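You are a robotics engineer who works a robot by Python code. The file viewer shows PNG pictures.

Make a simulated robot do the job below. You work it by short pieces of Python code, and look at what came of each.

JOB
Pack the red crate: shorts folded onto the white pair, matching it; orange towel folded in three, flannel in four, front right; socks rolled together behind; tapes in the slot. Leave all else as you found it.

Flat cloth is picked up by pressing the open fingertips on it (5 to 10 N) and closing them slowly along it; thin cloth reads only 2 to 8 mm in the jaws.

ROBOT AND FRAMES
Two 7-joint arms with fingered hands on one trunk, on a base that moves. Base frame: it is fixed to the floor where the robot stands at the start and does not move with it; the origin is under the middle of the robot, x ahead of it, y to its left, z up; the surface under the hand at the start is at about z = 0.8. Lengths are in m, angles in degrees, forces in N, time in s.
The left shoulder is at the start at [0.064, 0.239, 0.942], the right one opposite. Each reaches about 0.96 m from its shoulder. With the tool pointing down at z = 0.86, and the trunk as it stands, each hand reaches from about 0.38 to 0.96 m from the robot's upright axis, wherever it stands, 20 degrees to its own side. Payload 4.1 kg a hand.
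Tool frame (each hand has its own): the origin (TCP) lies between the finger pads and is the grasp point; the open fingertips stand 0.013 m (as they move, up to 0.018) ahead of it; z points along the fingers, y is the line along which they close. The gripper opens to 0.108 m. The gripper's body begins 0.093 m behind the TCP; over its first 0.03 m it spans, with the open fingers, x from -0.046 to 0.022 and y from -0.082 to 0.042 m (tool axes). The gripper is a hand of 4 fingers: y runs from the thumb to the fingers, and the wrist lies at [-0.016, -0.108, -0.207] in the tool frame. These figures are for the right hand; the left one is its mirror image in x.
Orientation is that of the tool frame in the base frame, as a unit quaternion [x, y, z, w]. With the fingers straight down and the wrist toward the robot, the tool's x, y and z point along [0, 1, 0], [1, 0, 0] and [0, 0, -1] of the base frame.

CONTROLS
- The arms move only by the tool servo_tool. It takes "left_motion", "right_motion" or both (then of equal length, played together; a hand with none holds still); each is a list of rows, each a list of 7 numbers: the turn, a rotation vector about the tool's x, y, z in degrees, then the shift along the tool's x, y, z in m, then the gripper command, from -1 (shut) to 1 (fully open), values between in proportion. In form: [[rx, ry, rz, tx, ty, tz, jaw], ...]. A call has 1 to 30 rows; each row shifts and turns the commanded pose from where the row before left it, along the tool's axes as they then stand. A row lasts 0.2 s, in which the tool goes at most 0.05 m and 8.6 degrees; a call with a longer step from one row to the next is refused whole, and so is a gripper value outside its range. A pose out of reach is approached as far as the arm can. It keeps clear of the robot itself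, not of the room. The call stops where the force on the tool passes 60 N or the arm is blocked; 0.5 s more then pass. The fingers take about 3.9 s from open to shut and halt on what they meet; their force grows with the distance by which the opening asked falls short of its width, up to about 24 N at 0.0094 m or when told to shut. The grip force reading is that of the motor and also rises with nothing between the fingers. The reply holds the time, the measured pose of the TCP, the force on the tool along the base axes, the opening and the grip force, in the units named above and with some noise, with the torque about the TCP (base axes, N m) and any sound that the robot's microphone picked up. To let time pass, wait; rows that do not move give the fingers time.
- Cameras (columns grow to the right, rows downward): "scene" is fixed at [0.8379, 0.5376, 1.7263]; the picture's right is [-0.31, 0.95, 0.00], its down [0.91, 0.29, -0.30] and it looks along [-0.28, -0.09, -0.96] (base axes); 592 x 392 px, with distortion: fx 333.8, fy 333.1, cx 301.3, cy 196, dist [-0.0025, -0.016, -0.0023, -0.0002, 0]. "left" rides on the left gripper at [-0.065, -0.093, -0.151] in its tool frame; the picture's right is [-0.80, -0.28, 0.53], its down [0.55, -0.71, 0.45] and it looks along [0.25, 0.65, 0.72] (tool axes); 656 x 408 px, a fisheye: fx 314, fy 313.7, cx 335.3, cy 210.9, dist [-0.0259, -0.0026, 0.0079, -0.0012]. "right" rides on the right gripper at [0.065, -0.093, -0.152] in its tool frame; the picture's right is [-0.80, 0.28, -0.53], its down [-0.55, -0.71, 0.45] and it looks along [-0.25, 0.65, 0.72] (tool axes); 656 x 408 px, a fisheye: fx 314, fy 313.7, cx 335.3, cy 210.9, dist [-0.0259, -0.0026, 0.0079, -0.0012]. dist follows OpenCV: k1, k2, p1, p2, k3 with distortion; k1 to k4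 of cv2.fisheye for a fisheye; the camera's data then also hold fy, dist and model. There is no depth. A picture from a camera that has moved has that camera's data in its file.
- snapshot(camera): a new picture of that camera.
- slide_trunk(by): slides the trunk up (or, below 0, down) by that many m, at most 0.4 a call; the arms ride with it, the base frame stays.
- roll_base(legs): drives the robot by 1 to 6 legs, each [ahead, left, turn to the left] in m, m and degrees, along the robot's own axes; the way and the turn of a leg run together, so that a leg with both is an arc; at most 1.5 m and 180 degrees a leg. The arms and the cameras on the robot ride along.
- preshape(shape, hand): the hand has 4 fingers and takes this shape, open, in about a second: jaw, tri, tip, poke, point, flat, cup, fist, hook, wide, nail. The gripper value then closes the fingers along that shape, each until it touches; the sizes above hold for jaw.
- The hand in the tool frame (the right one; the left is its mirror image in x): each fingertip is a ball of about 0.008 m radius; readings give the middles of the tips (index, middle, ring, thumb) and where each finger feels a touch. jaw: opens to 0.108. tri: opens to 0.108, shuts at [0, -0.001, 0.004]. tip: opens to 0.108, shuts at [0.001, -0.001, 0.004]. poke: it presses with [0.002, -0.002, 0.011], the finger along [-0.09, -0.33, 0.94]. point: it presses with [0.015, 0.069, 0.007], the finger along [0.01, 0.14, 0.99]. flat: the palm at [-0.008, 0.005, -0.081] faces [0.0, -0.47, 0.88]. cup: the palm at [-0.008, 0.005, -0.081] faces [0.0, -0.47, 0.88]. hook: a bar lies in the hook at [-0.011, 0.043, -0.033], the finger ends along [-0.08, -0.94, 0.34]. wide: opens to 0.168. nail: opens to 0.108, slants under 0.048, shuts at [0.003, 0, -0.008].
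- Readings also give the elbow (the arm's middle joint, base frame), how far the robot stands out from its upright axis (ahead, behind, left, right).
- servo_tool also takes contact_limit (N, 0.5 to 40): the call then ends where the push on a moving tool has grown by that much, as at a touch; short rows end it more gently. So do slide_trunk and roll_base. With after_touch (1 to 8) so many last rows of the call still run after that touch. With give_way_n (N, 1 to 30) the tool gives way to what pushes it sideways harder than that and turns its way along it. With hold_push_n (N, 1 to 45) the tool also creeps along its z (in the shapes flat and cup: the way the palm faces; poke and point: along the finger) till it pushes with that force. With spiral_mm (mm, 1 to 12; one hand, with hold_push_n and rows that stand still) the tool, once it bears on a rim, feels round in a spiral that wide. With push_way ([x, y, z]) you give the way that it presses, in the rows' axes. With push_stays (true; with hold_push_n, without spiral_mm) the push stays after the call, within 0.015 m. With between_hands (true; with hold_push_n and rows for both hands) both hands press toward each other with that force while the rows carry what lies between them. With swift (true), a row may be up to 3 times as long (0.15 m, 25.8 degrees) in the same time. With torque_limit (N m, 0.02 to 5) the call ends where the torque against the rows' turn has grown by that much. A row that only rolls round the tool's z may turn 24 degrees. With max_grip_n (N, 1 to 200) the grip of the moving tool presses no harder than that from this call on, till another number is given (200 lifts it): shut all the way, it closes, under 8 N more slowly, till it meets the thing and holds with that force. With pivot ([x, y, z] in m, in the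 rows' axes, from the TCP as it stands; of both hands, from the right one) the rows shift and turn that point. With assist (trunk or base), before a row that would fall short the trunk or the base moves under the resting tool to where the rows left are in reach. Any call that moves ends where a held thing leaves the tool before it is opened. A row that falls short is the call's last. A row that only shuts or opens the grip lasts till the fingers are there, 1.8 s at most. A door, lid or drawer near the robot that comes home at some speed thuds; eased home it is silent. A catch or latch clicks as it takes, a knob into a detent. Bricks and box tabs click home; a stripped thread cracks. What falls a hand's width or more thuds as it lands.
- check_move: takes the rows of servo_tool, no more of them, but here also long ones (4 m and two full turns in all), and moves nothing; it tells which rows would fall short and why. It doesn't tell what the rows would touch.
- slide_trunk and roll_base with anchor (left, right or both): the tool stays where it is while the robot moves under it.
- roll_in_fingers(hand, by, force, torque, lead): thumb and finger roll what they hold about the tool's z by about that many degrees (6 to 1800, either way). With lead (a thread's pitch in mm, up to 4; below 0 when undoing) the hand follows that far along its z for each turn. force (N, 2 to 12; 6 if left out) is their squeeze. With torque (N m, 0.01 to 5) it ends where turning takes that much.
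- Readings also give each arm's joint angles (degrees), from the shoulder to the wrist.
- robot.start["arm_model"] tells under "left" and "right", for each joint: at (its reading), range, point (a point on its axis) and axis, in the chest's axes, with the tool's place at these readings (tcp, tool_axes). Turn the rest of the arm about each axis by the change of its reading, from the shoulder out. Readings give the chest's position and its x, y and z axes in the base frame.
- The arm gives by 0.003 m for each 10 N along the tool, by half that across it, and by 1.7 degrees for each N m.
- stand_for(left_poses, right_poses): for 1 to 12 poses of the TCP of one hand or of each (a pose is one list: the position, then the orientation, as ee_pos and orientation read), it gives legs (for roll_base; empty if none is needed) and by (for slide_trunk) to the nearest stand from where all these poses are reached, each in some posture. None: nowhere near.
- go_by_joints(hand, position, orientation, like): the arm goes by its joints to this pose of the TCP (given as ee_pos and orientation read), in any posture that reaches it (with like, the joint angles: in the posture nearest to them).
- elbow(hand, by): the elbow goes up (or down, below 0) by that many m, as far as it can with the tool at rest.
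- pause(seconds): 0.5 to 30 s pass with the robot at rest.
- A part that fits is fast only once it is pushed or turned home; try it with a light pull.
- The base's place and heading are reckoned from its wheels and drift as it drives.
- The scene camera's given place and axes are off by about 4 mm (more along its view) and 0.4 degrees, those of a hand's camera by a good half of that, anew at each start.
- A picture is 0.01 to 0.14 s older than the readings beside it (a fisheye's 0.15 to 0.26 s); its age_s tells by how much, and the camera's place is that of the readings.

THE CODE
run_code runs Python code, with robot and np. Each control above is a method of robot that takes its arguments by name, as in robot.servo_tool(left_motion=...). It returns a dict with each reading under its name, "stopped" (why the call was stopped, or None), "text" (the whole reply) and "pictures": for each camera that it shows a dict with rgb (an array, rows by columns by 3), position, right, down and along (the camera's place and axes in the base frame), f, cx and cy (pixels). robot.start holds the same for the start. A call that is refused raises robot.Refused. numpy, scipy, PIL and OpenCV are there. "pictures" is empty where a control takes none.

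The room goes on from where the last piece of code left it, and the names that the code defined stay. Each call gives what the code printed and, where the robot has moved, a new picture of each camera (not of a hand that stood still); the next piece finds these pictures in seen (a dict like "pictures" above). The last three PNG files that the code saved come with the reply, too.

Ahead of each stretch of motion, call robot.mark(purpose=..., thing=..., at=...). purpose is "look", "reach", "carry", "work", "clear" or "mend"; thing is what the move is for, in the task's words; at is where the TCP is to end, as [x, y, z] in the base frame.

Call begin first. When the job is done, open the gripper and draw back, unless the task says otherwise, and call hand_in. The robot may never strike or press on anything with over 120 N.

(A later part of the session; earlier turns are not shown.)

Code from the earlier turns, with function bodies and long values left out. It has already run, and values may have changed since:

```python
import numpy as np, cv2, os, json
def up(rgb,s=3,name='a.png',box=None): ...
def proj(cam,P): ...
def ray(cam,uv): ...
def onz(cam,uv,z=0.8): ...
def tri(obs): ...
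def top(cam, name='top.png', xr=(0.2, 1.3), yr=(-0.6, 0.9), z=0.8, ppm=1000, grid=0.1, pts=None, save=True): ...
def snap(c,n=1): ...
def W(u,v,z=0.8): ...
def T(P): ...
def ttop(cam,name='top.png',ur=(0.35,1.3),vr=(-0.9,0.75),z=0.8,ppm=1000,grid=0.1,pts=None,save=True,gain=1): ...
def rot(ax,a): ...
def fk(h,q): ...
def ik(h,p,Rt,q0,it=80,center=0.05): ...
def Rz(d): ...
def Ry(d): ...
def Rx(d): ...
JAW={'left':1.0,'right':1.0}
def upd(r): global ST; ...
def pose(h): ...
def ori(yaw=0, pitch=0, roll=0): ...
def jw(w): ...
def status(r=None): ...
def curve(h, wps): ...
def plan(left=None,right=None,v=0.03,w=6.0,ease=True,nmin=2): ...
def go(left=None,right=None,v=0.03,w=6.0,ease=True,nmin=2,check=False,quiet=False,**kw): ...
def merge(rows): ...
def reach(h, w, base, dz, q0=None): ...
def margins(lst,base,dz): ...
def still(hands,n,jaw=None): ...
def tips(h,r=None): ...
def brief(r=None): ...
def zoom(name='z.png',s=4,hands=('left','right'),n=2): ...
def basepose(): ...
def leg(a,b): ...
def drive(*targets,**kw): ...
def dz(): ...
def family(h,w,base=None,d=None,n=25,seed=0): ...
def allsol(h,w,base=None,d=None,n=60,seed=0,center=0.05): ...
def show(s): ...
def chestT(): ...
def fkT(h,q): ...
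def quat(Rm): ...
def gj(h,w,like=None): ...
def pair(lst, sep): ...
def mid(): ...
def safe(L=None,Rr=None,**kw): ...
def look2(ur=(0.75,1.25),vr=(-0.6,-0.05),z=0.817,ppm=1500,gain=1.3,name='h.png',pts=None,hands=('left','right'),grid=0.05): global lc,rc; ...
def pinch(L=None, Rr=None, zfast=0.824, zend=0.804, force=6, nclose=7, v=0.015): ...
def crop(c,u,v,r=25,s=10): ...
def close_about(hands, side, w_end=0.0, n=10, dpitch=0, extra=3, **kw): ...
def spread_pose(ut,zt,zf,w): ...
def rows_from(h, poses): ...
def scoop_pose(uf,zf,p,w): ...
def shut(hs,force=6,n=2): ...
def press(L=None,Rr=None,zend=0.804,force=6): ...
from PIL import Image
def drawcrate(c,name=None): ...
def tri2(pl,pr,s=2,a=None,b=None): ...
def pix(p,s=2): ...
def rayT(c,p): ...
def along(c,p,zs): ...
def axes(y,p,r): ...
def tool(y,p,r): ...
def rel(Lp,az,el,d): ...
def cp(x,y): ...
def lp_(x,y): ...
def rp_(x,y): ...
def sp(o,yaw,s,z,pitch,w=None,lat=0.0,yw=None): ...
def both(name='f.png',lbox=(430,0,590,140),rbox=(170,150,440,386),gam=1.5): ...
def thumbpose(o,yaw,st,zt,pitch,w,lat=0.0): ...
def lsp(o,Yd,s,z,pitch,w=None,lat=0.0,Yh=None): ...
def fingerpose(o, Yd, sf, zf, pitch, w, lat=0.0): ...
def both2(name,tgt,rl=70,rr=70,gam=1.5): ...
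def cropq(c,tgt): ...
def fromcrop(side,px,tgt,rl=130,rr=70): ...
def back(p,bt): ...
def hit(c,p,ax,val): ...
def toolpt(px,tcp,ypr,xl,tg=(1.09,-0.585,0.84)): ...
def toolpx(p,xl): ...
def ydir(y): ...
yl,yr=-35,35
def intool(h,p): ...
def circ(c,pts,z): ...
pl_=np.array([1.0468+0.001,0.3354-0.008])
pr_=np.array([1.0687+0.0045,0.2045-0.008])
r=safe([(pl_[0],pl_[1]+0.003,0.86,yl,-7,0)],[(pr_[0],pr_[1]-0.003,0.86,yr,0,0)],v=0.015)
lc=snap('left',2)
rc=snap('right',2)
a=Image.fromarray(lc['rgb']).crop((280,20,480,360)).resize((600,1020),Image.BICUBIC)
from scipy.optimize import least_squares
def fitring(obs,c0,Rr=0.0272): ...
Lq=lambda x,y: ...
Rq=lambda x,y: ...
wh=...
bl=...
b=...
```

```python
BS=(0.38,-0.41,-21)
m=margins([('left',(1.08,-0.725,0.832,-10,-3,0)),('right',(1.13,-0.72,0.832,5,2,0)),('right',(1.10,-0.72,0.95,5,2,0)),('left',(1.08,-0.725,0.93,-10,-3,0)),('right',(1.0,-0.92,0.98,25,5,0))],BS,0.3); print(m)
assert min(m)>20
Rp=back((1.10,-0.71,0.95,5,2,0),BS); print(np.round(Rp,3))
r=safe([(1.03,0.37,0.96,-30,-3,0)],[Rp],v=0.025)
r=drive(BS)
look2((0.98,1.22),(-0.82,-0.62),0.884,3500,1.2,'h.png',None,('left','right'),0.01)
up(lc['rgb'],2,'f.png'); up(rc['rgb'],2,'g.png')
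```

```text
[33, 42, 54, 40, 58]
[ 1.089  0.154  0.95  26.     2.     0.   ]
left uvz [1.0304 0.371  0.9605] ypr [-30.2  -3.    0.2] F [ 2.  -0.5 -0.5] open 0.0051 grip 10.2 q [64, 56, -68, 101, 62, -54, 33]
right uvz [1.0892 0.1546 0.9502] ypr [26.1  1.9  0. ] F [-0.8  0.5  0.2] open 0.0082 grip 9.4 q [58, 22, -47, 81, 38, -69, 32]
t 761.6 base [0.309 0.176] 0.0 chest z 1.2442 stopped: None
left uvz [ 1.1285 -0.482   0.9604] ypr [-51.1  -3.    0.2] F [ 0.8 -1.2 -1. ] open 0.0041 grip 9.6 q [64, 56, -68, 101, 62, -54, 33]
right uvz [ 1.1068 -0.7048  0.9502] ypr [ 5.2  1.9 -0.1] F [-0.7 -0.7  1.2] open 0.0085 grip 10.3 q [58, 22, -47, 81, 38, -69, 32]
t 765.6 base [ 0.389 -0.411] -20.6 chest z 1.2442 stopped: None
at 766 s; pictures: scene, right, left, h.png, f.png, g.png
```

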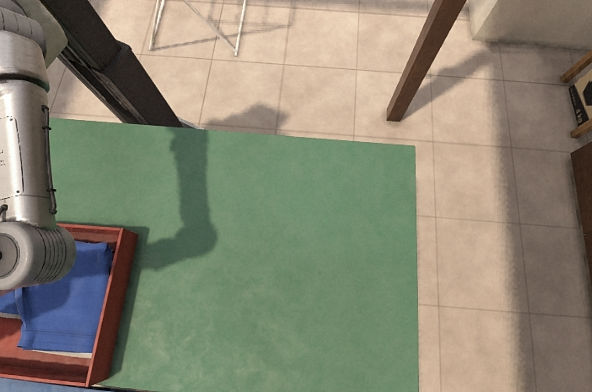

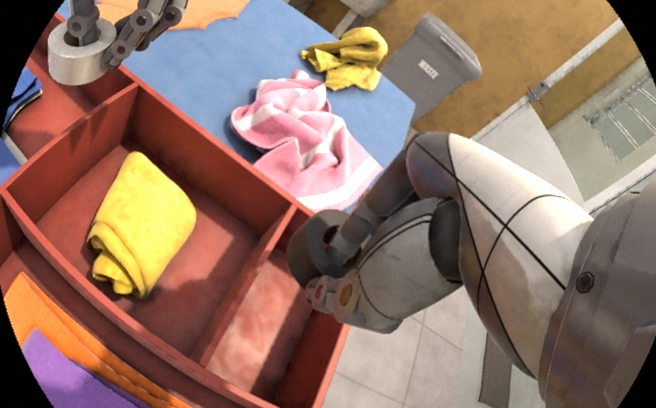

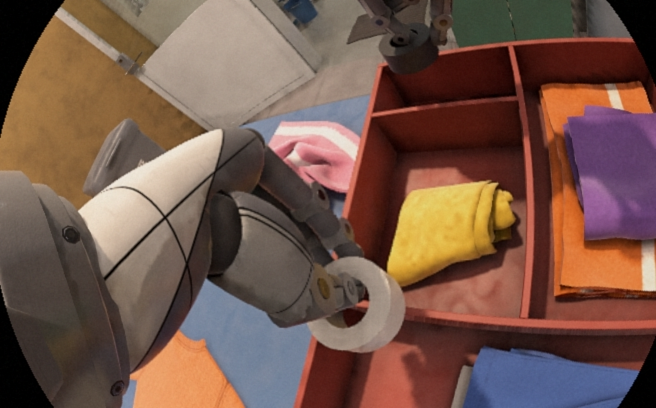

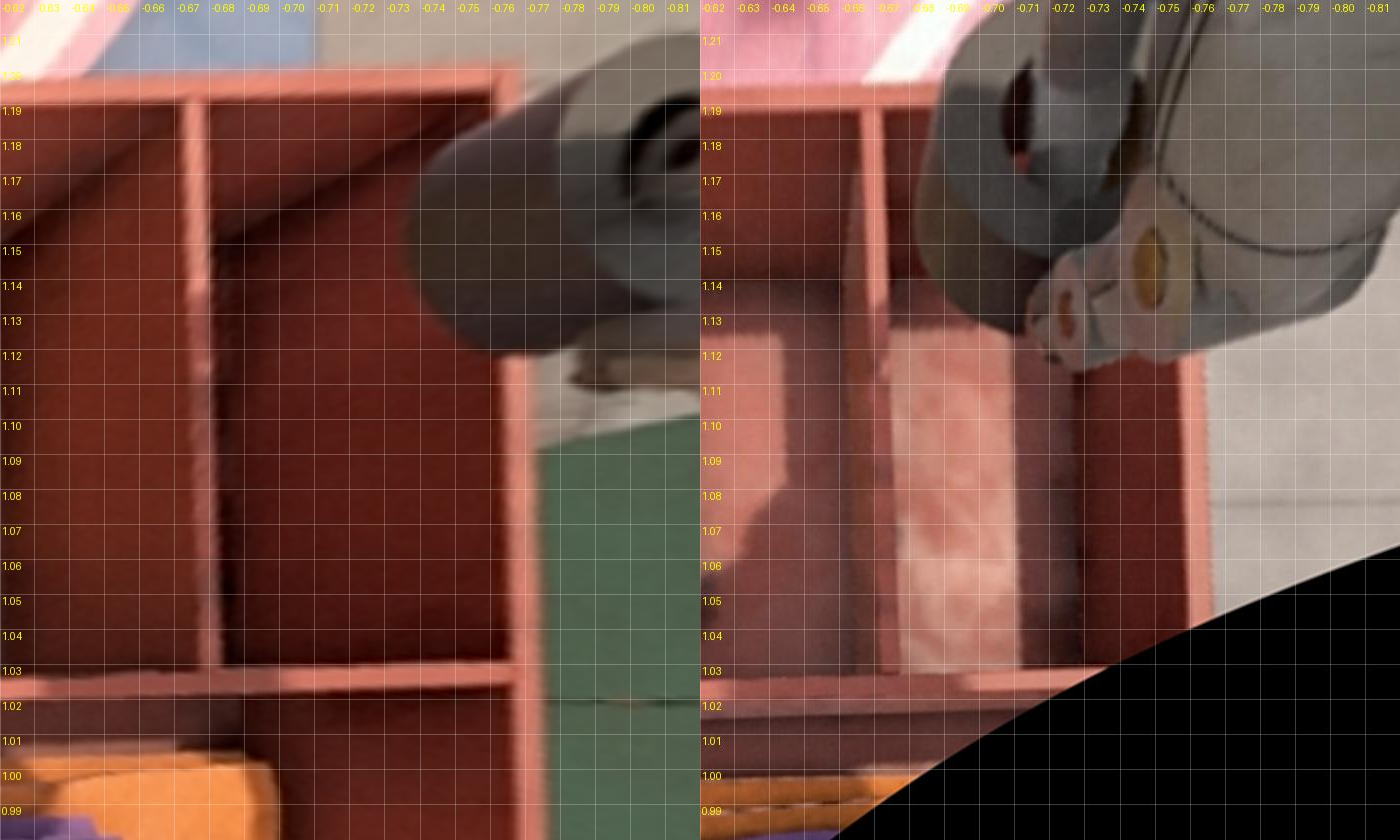

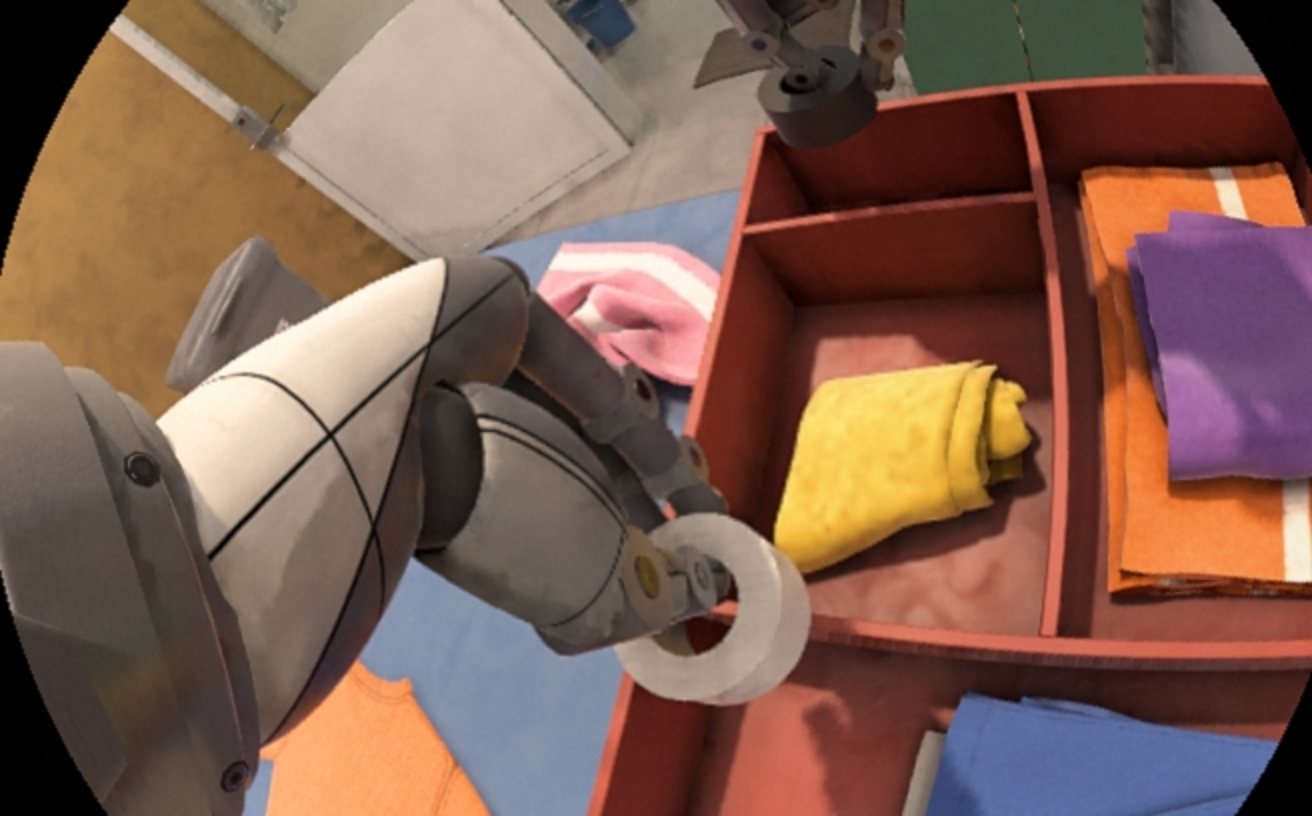

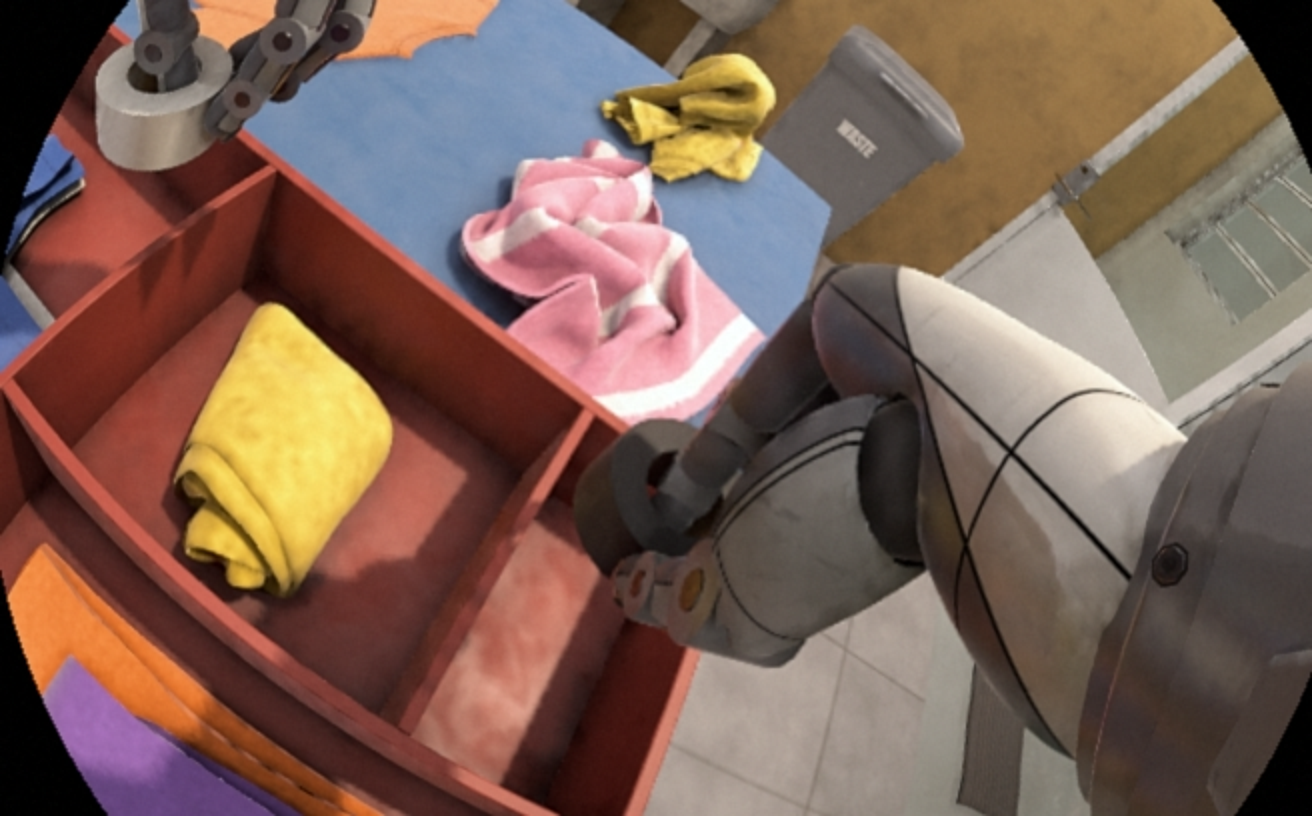

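```python
PB=(1.135,-0.7135)
robot.mark(purpose='carry',thing='black tape into the slot',at=W(*PB,0.832).tolist())
r=safe(None,[(1.130,-0.712,0.92,3,2,0),(PB[0],PB[1],0.879,2,2,0)],v=0.015)
look2((1.08,1.22),(-0.80,-0.64),0.885,4500,1.3,'h.png',None,('left','right'),0.01)
both2('f.png',(1.14,-0.715,0.89),80,130,0.9)
```

```text
left uvz [ 1.1286 -0.4818  0.9604] ypr [-51.1  -3.    0.2] F [ 0.9 -1.2 -1.1] open 0.0034 grip 10.0 q [64, 56, -68, 101, 62, -54, 33]
right uvz [ 1.1349 -0.7149  0.8793] ypr [1.9 2.2 0.2] F [0.4 0.9 1.2] open 0.0085 grip 10.3 q [56, 17, -49, 67, 34, -59, 31]
t 768.4 base [ 0.389 -0.411] -20.6 chest z 1.2442 stopped: None
at 768 s; pictures: scene, right, h.png, f.png
```

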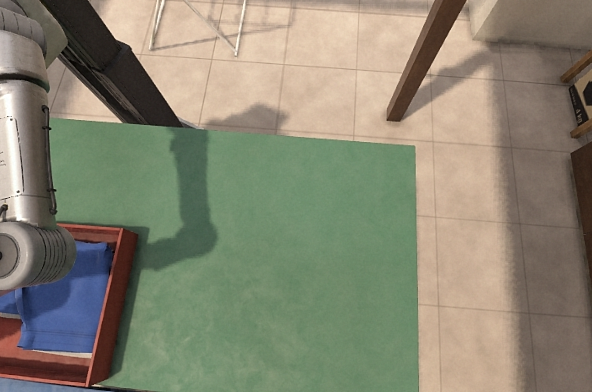

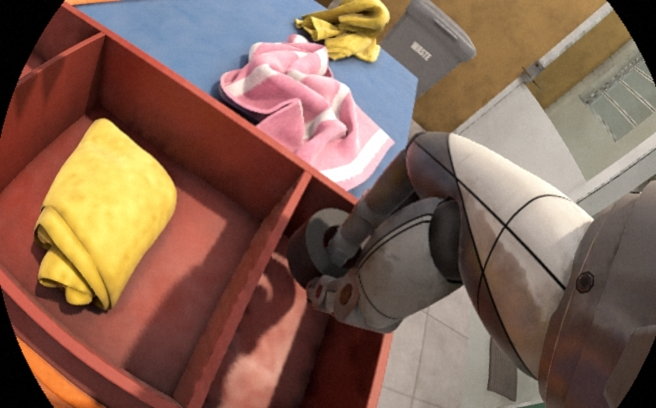

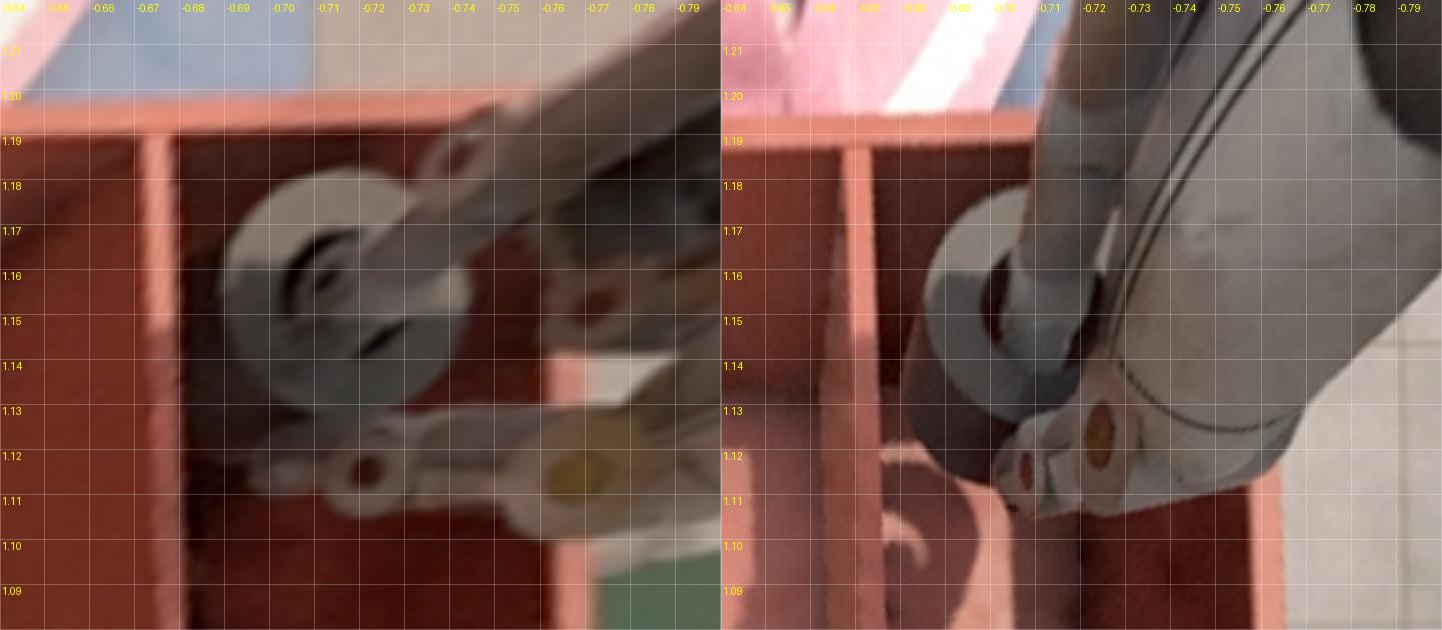

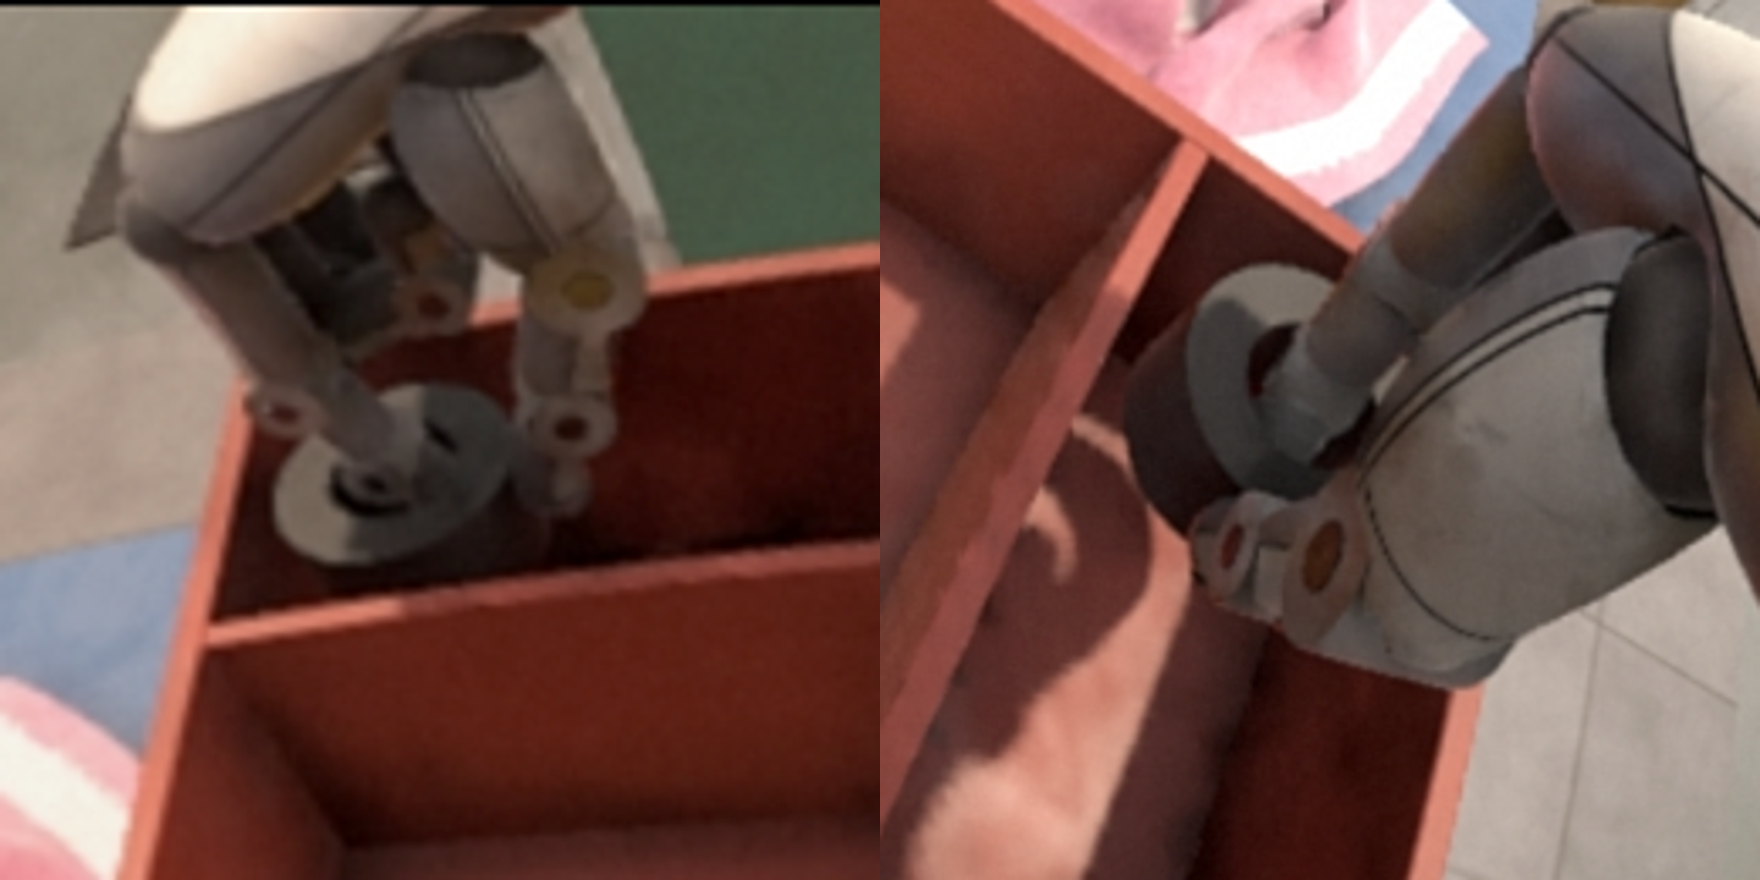

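```python
PB=(1.137,-0.711)
r=safe(None,[(PB[0],PB[1],0.868,2,2,0),(PB[0],PB[1],0.831,2,2,0)],v=0.005,contact_limit=5)
lc=snap('left',2); rc=snap('right',2)
both2('f.png',(1.14,-0.715,0.855),80,130,0.8)
```

```text
left uvz [ 1.1287 -0.4817  0.9604] ypr [-51.1  -3.    0.2] F [ 0.9 -1.2 -1.1] open 0.0034 grip 10.1 q [64, 56, -68, 101, 62, -54, 33]
right uvz [ 1.1365 -0.7109  0.8305] ypr [ 2.   2.1 -0.3] F [-1.4 -0.8  0.9] open 0.0085 grip 9.8 q [55, 14, -50, 60, 32, -53, 30]
t 771.3 base [ 0.389 -0.411] -20.6 chest z 1.2442 stopped: None
at 771 s; pictures: scene, right, f.png
```

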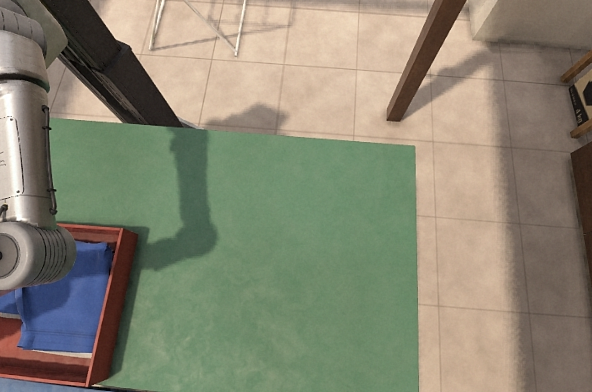

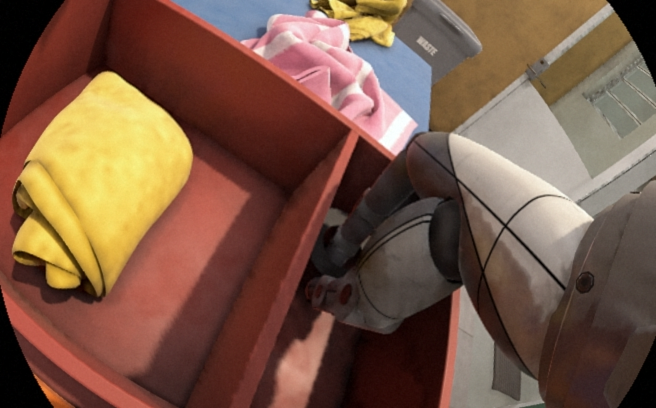

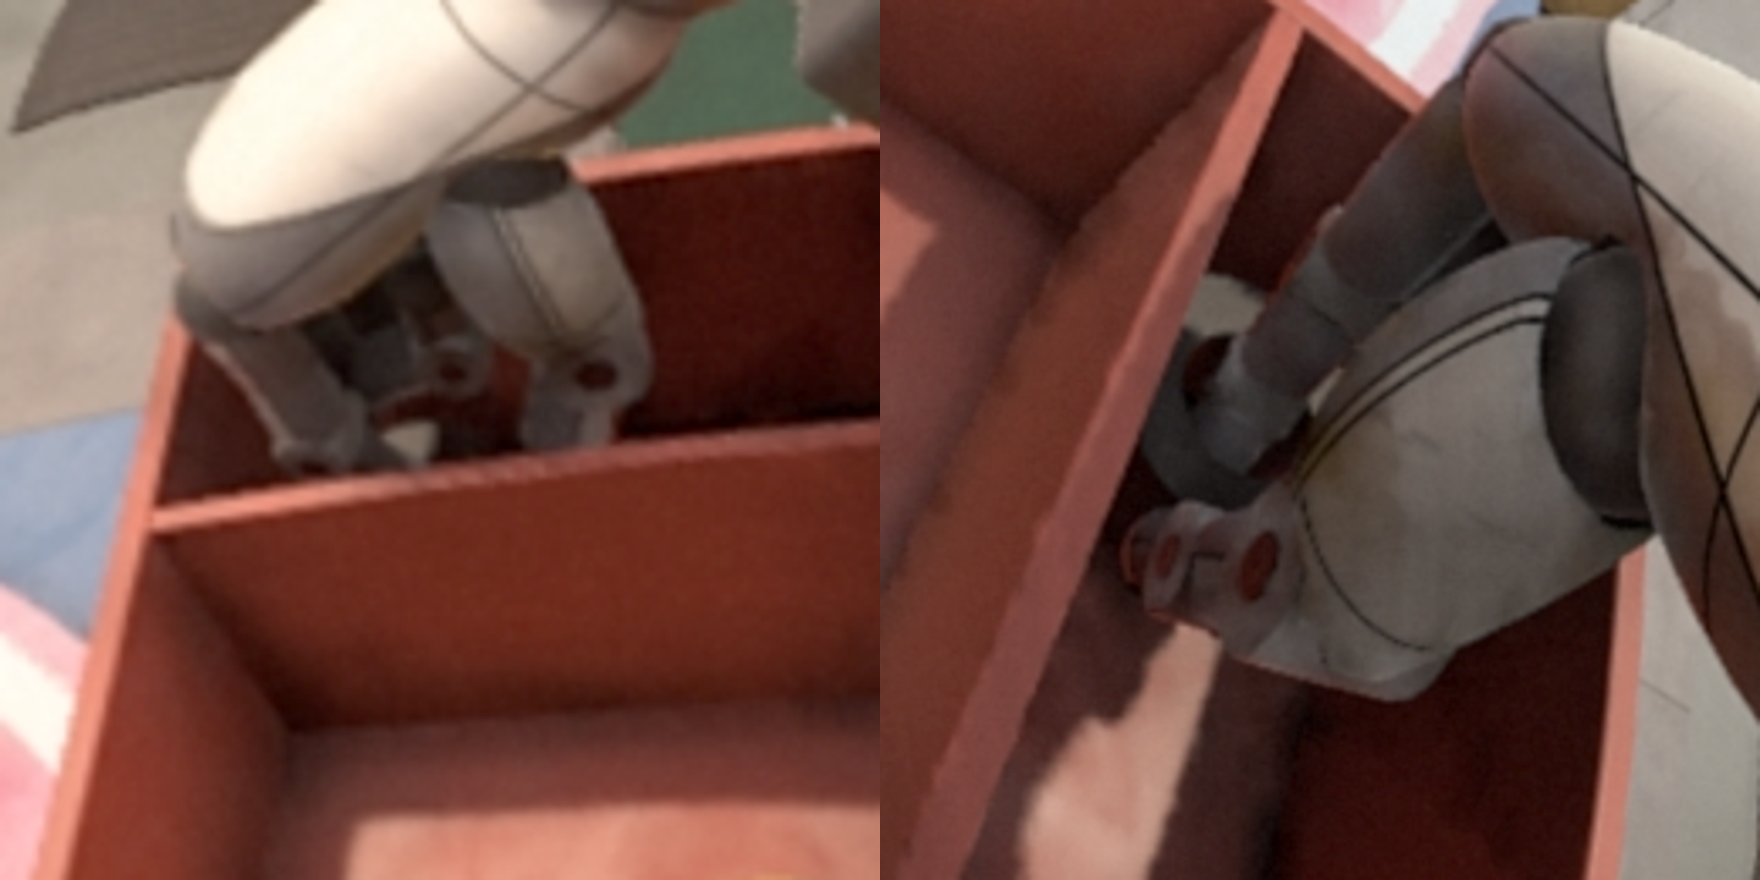

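```python
robot.mark(purpose='clear',thing='black tape',at=W(1.125,-0.715,0.925).tolist())
JAW['right']=jw(0.021)
r=upd(robot.servo_tool(right_motion=[[0,0,0,0,0,0.001,JAW['right']],[0,0,0,0,0,0,JAW['right']],[0,0,0,0,0,0,JAW['right']]])); status()
print([l for l in r['text'].split('\n') if 'touch' in l or 'sound' in l])
r=safe(None,[(PB[0]-0.001,PB[1],0.86,2,2,0),(PB[0]-0.004,PB[1]-0.001,0.905,2,2,0),(1.115,-0.725,0.935,5,2,0)],v=0.014)
lc=snap('left',2); rc=snap('right',2)
up(rc['rgb'],2,'f.png')
```

```text
left uvz [ 1.1286 -0.4817  0.9604] ypr [-51.1  -3.    0.2] F [ 0.8 -1.2 -1.1] open 0.0034 grip 10.3 q [64, 56, -68, 101, 62, -54, 33]
right uvz [ 1.1362 -0.7106  0.8293] ypr [ 2.   2.1 -0.3] F [-0.  -0.9  0.8] open 0.019 grip 0.1 q [55, 14, -50, 60, 32, -53, 30]
t 772.4 base [ 0.389 -0.411] -20.6 chest z 1.2442 stopped: None
['left_touch: [[-0.0075, 0.0041, 0.0054], [0.0091, 0.0054, 0.005], -, [-0.0008, -0.0061, 0.0034]]']
left uvz [ 1.1286 -0.4818  0.9604] ypr [-51.1  -3.    0.2] F [ 1.3 -0.9 -0.9] open 0.0034 grip 9.7 q [64, 56, -68, 101, 62, -54, 33]
right uvz [ 1.1157 -0.7258  0.9355] ypr [ 5.   1.8 -0.1] F [-1.7 -0.6  1.7] open 0.0214 grip 0.1 q [57, 22, -47, 77, 38, -66, 29]
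t 775.1 base [ 0.389 -0.411] -20.6 chest z 1.2446 stopped: None
at 775 s; pictures: scene, right, f.png
```

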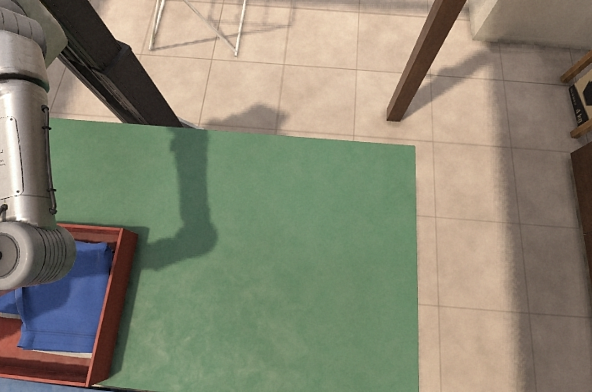

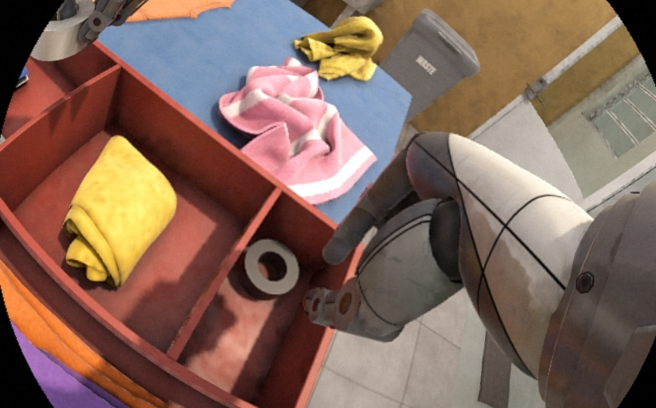

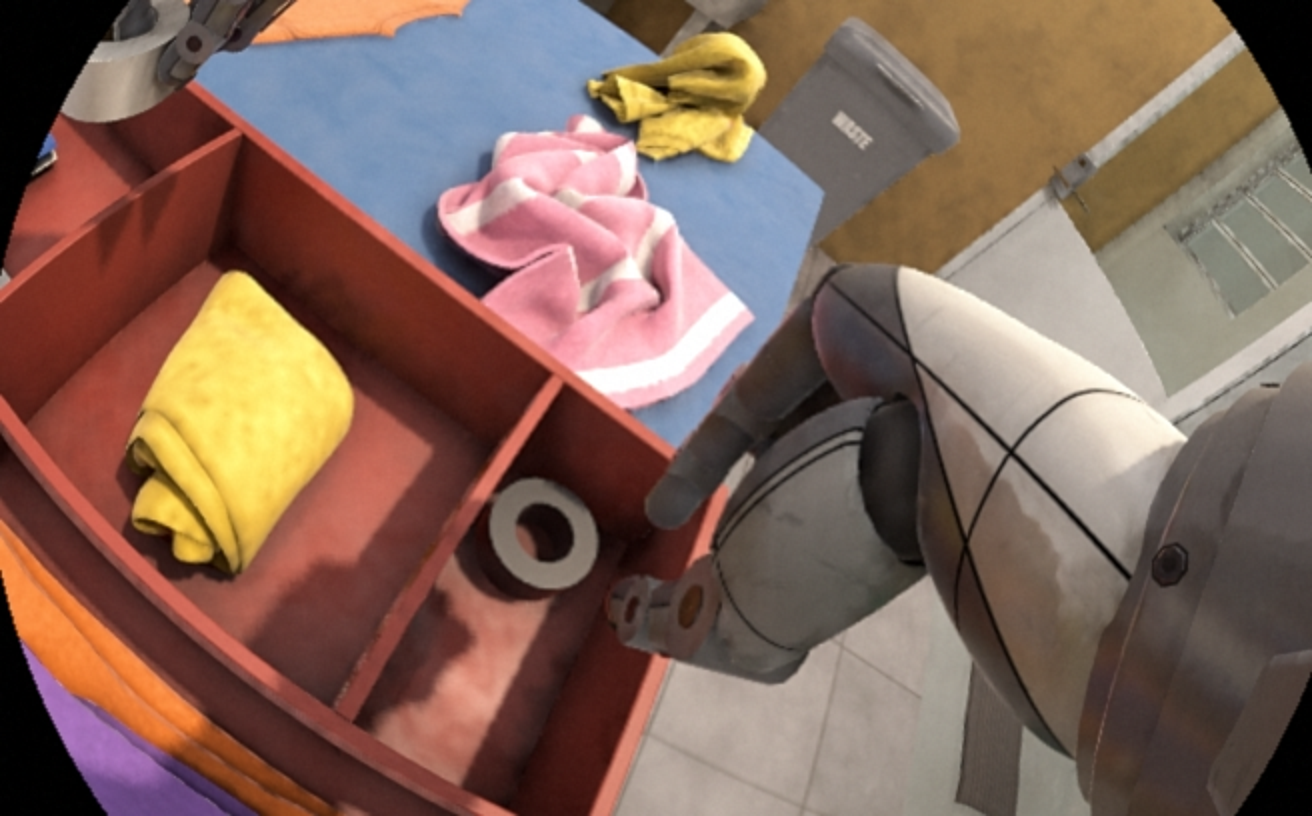

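```python
print(circ(rc,[(535,478),(598,540),(555,589),(489,525),(580,500),(510,570)],0.836))
PW=(1.087,-0.7265)
robot.mark(purpose='carry',thing='white tape into the slot',at=W(*PW,0.831).tolist())
Lw=[(1.11,-0.58,0.955,-35,-3,0),(1.089,-0.715,0.935,-13,-3,0),(PW[0],PW[1],0.90,-10,-3,0),(PW[0],PW[1],0.881,-10,-3,0)]
Rw=[(1.05,-0.85,0.97,15,4,0,0.05),(0.98,-0.94,0.99,25,6,0,0.08),(0.965,-0.95,0.995,27,6,0,0.09),(0.96,-0.952,0.996,28,6,0,0.09)]
r=safe(Lw,Rw,v=0.025)
look2((0.99,1.21),(-0.80,-0.64),0.885,4500,1.3,'h.png',None,('left','right'),0.01)
both2('f.png',(1.08,-0.72,0.89),130,90,0.9)
```

```text
(array([ 1.1524, -0.7075]), 0.0268)
left uvz [ 1.0865 -0.7286  0.8805] ypr [-10.2  -2.7   0.1] F [ 1.4 -0.5 -0.6] open 0.0034 grip 9.9 q [70, 13, -75, 66, 37, -74, 84]
right uvz [ 0.9608 -0.9529  0.995 ] ypr [28.3  6.   0.3] F [-0.8 -0.2  1.3] open 0.0921 grip 0.0 q [46, 55, -30, 92, 81, -65, -17]
t 779.4 base [ 0.389 -0.411] -20.6 chest z 1.2439 stopped: None
at 779 s; pictures: scene, right, left, h.png, f.png
```

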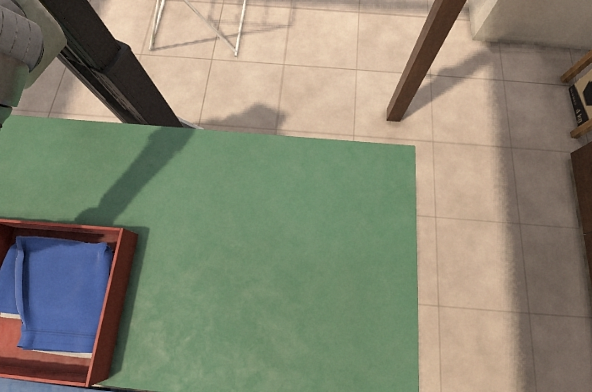

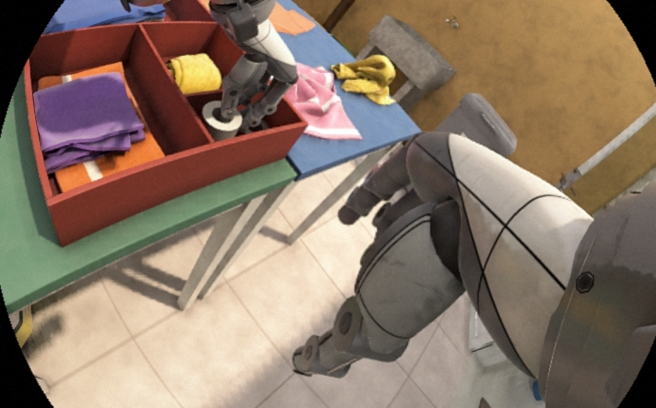

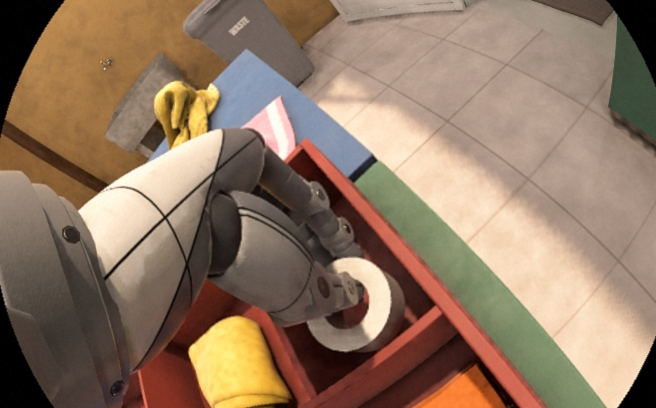

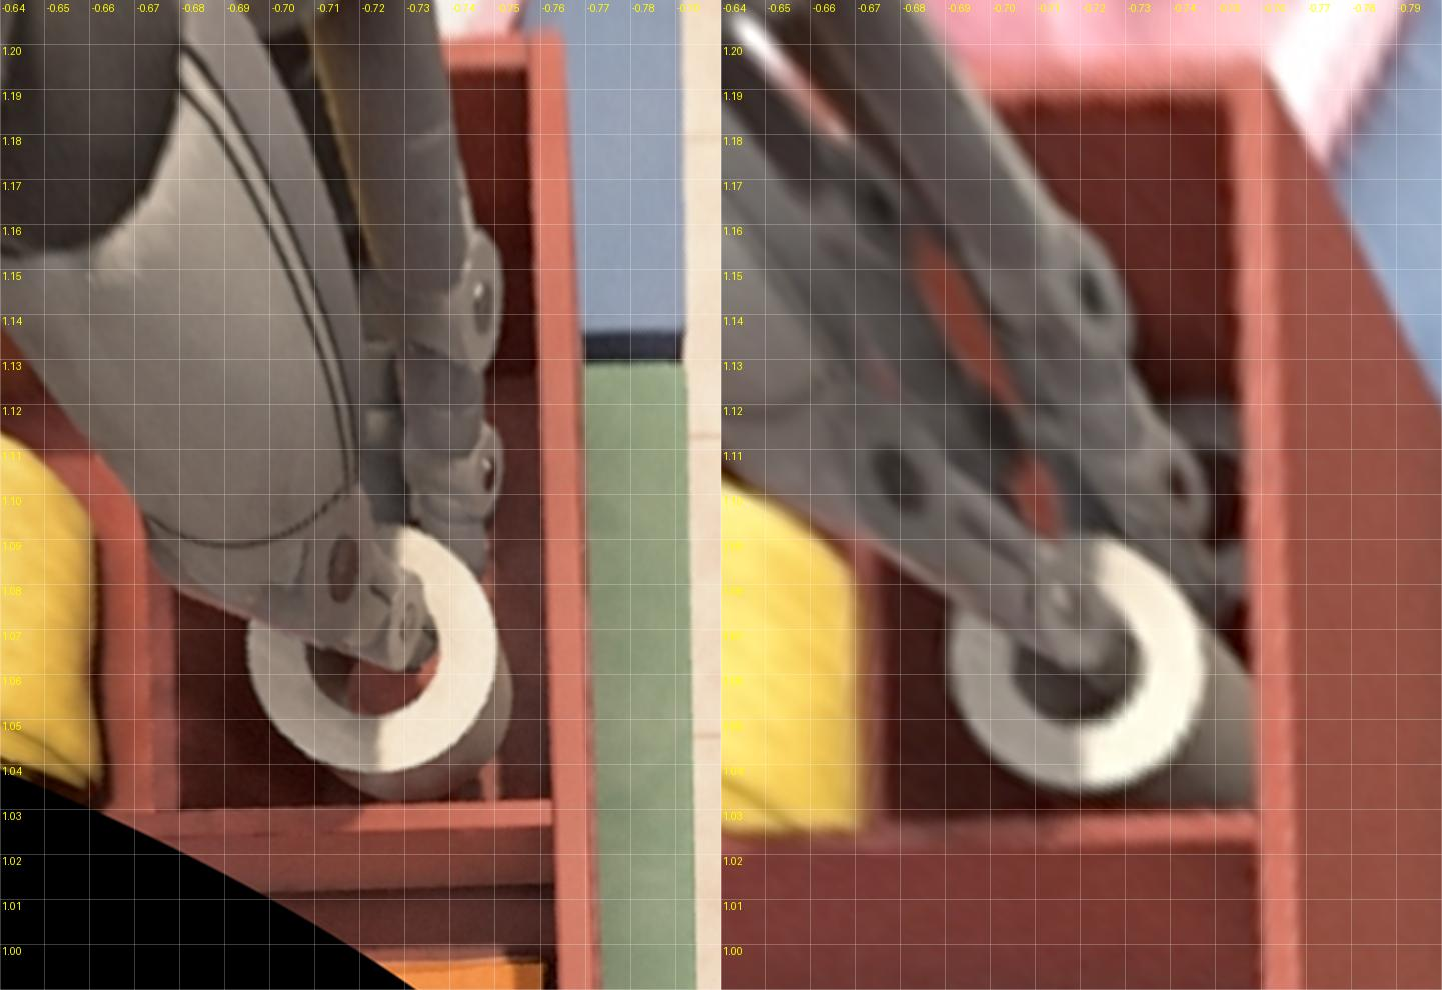

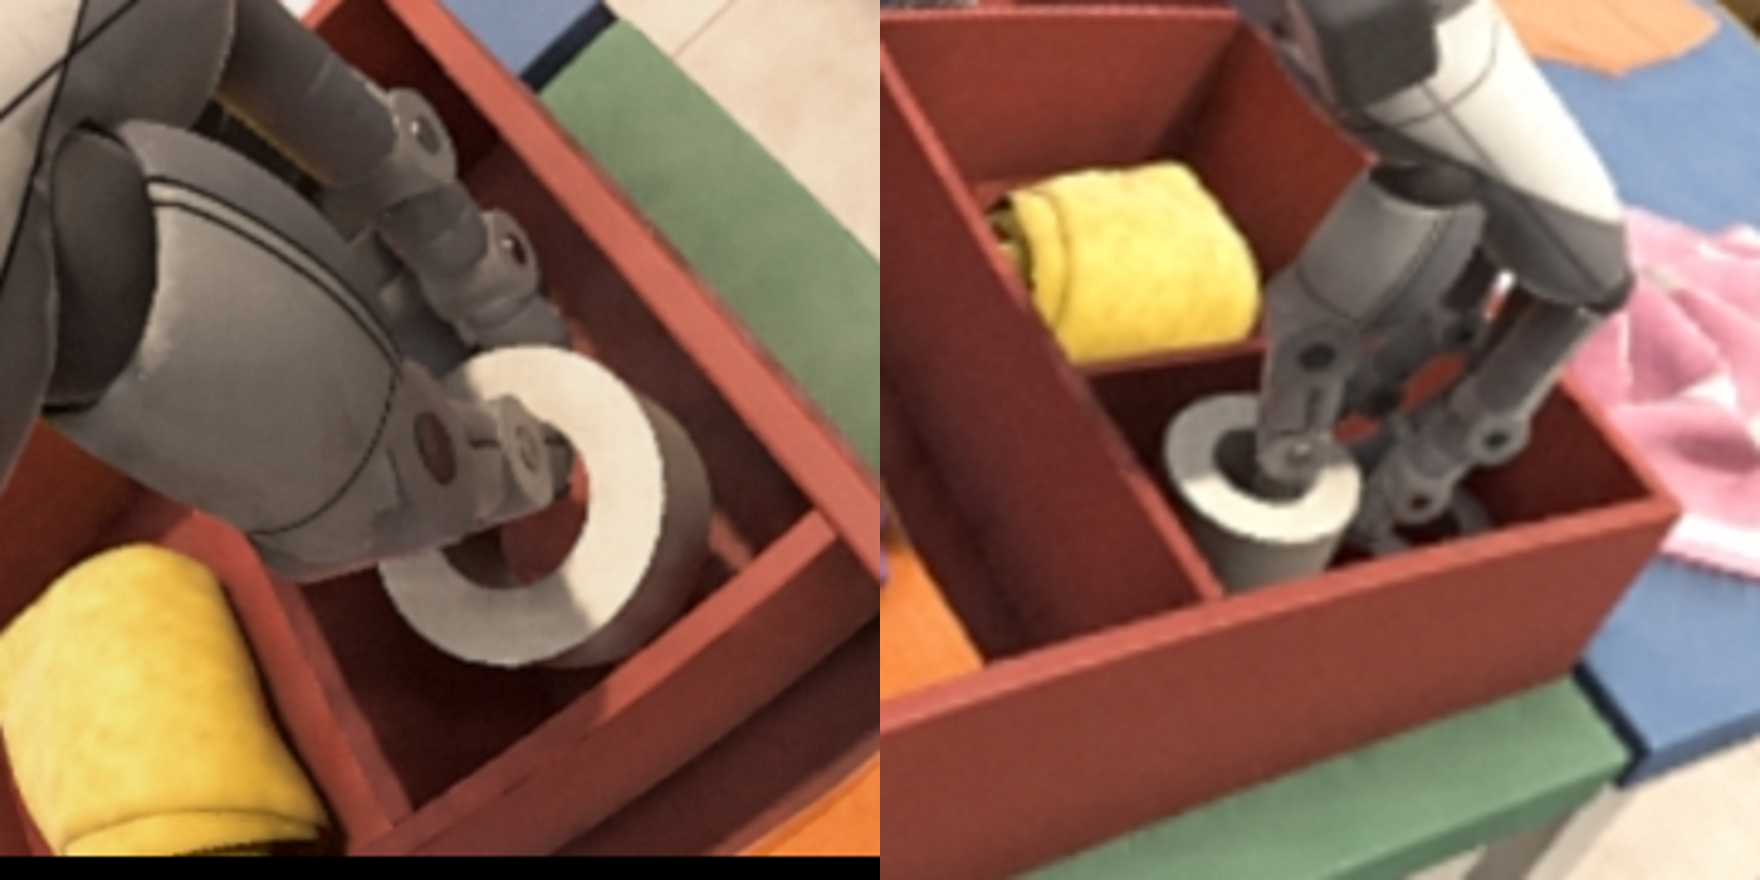

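```python
PW=(1.0875,-0.7238)
r=safe([(PW[0],PW[1],0.870,-10,-3,0),(PW[0],PW[1],0.831,-10,-3,0)],None,v=0.005,contact_limit=5)
lc=snap('left',2); rc=snap('right',2)
both2('f.png',(1.08,-0.72,0.85),130,90,0.8)
```

```text
left uvz [ 1.0872 -0.7235  0.8309] ypr [-9.7 -3.2  0.1] F [1.6 0.4 1. ] open 0.0031 grip 10.5 q [67, 11, -77, 60, 35, -70, 84]
right uvz [ 0.9608 -0.9529  0.995 ] ypr [28.2  6.1  0.4] F [-0.8 -0.2  1.2] open 0.0921 grip 0.0 q [45, 55, -30, 92, 81, -65, -17]
t 782.5 base [ 0.389 -0.411] -20.6 chest z 1.2439 stopped: None
at 783 s; pictures: scene, left, f.png
```

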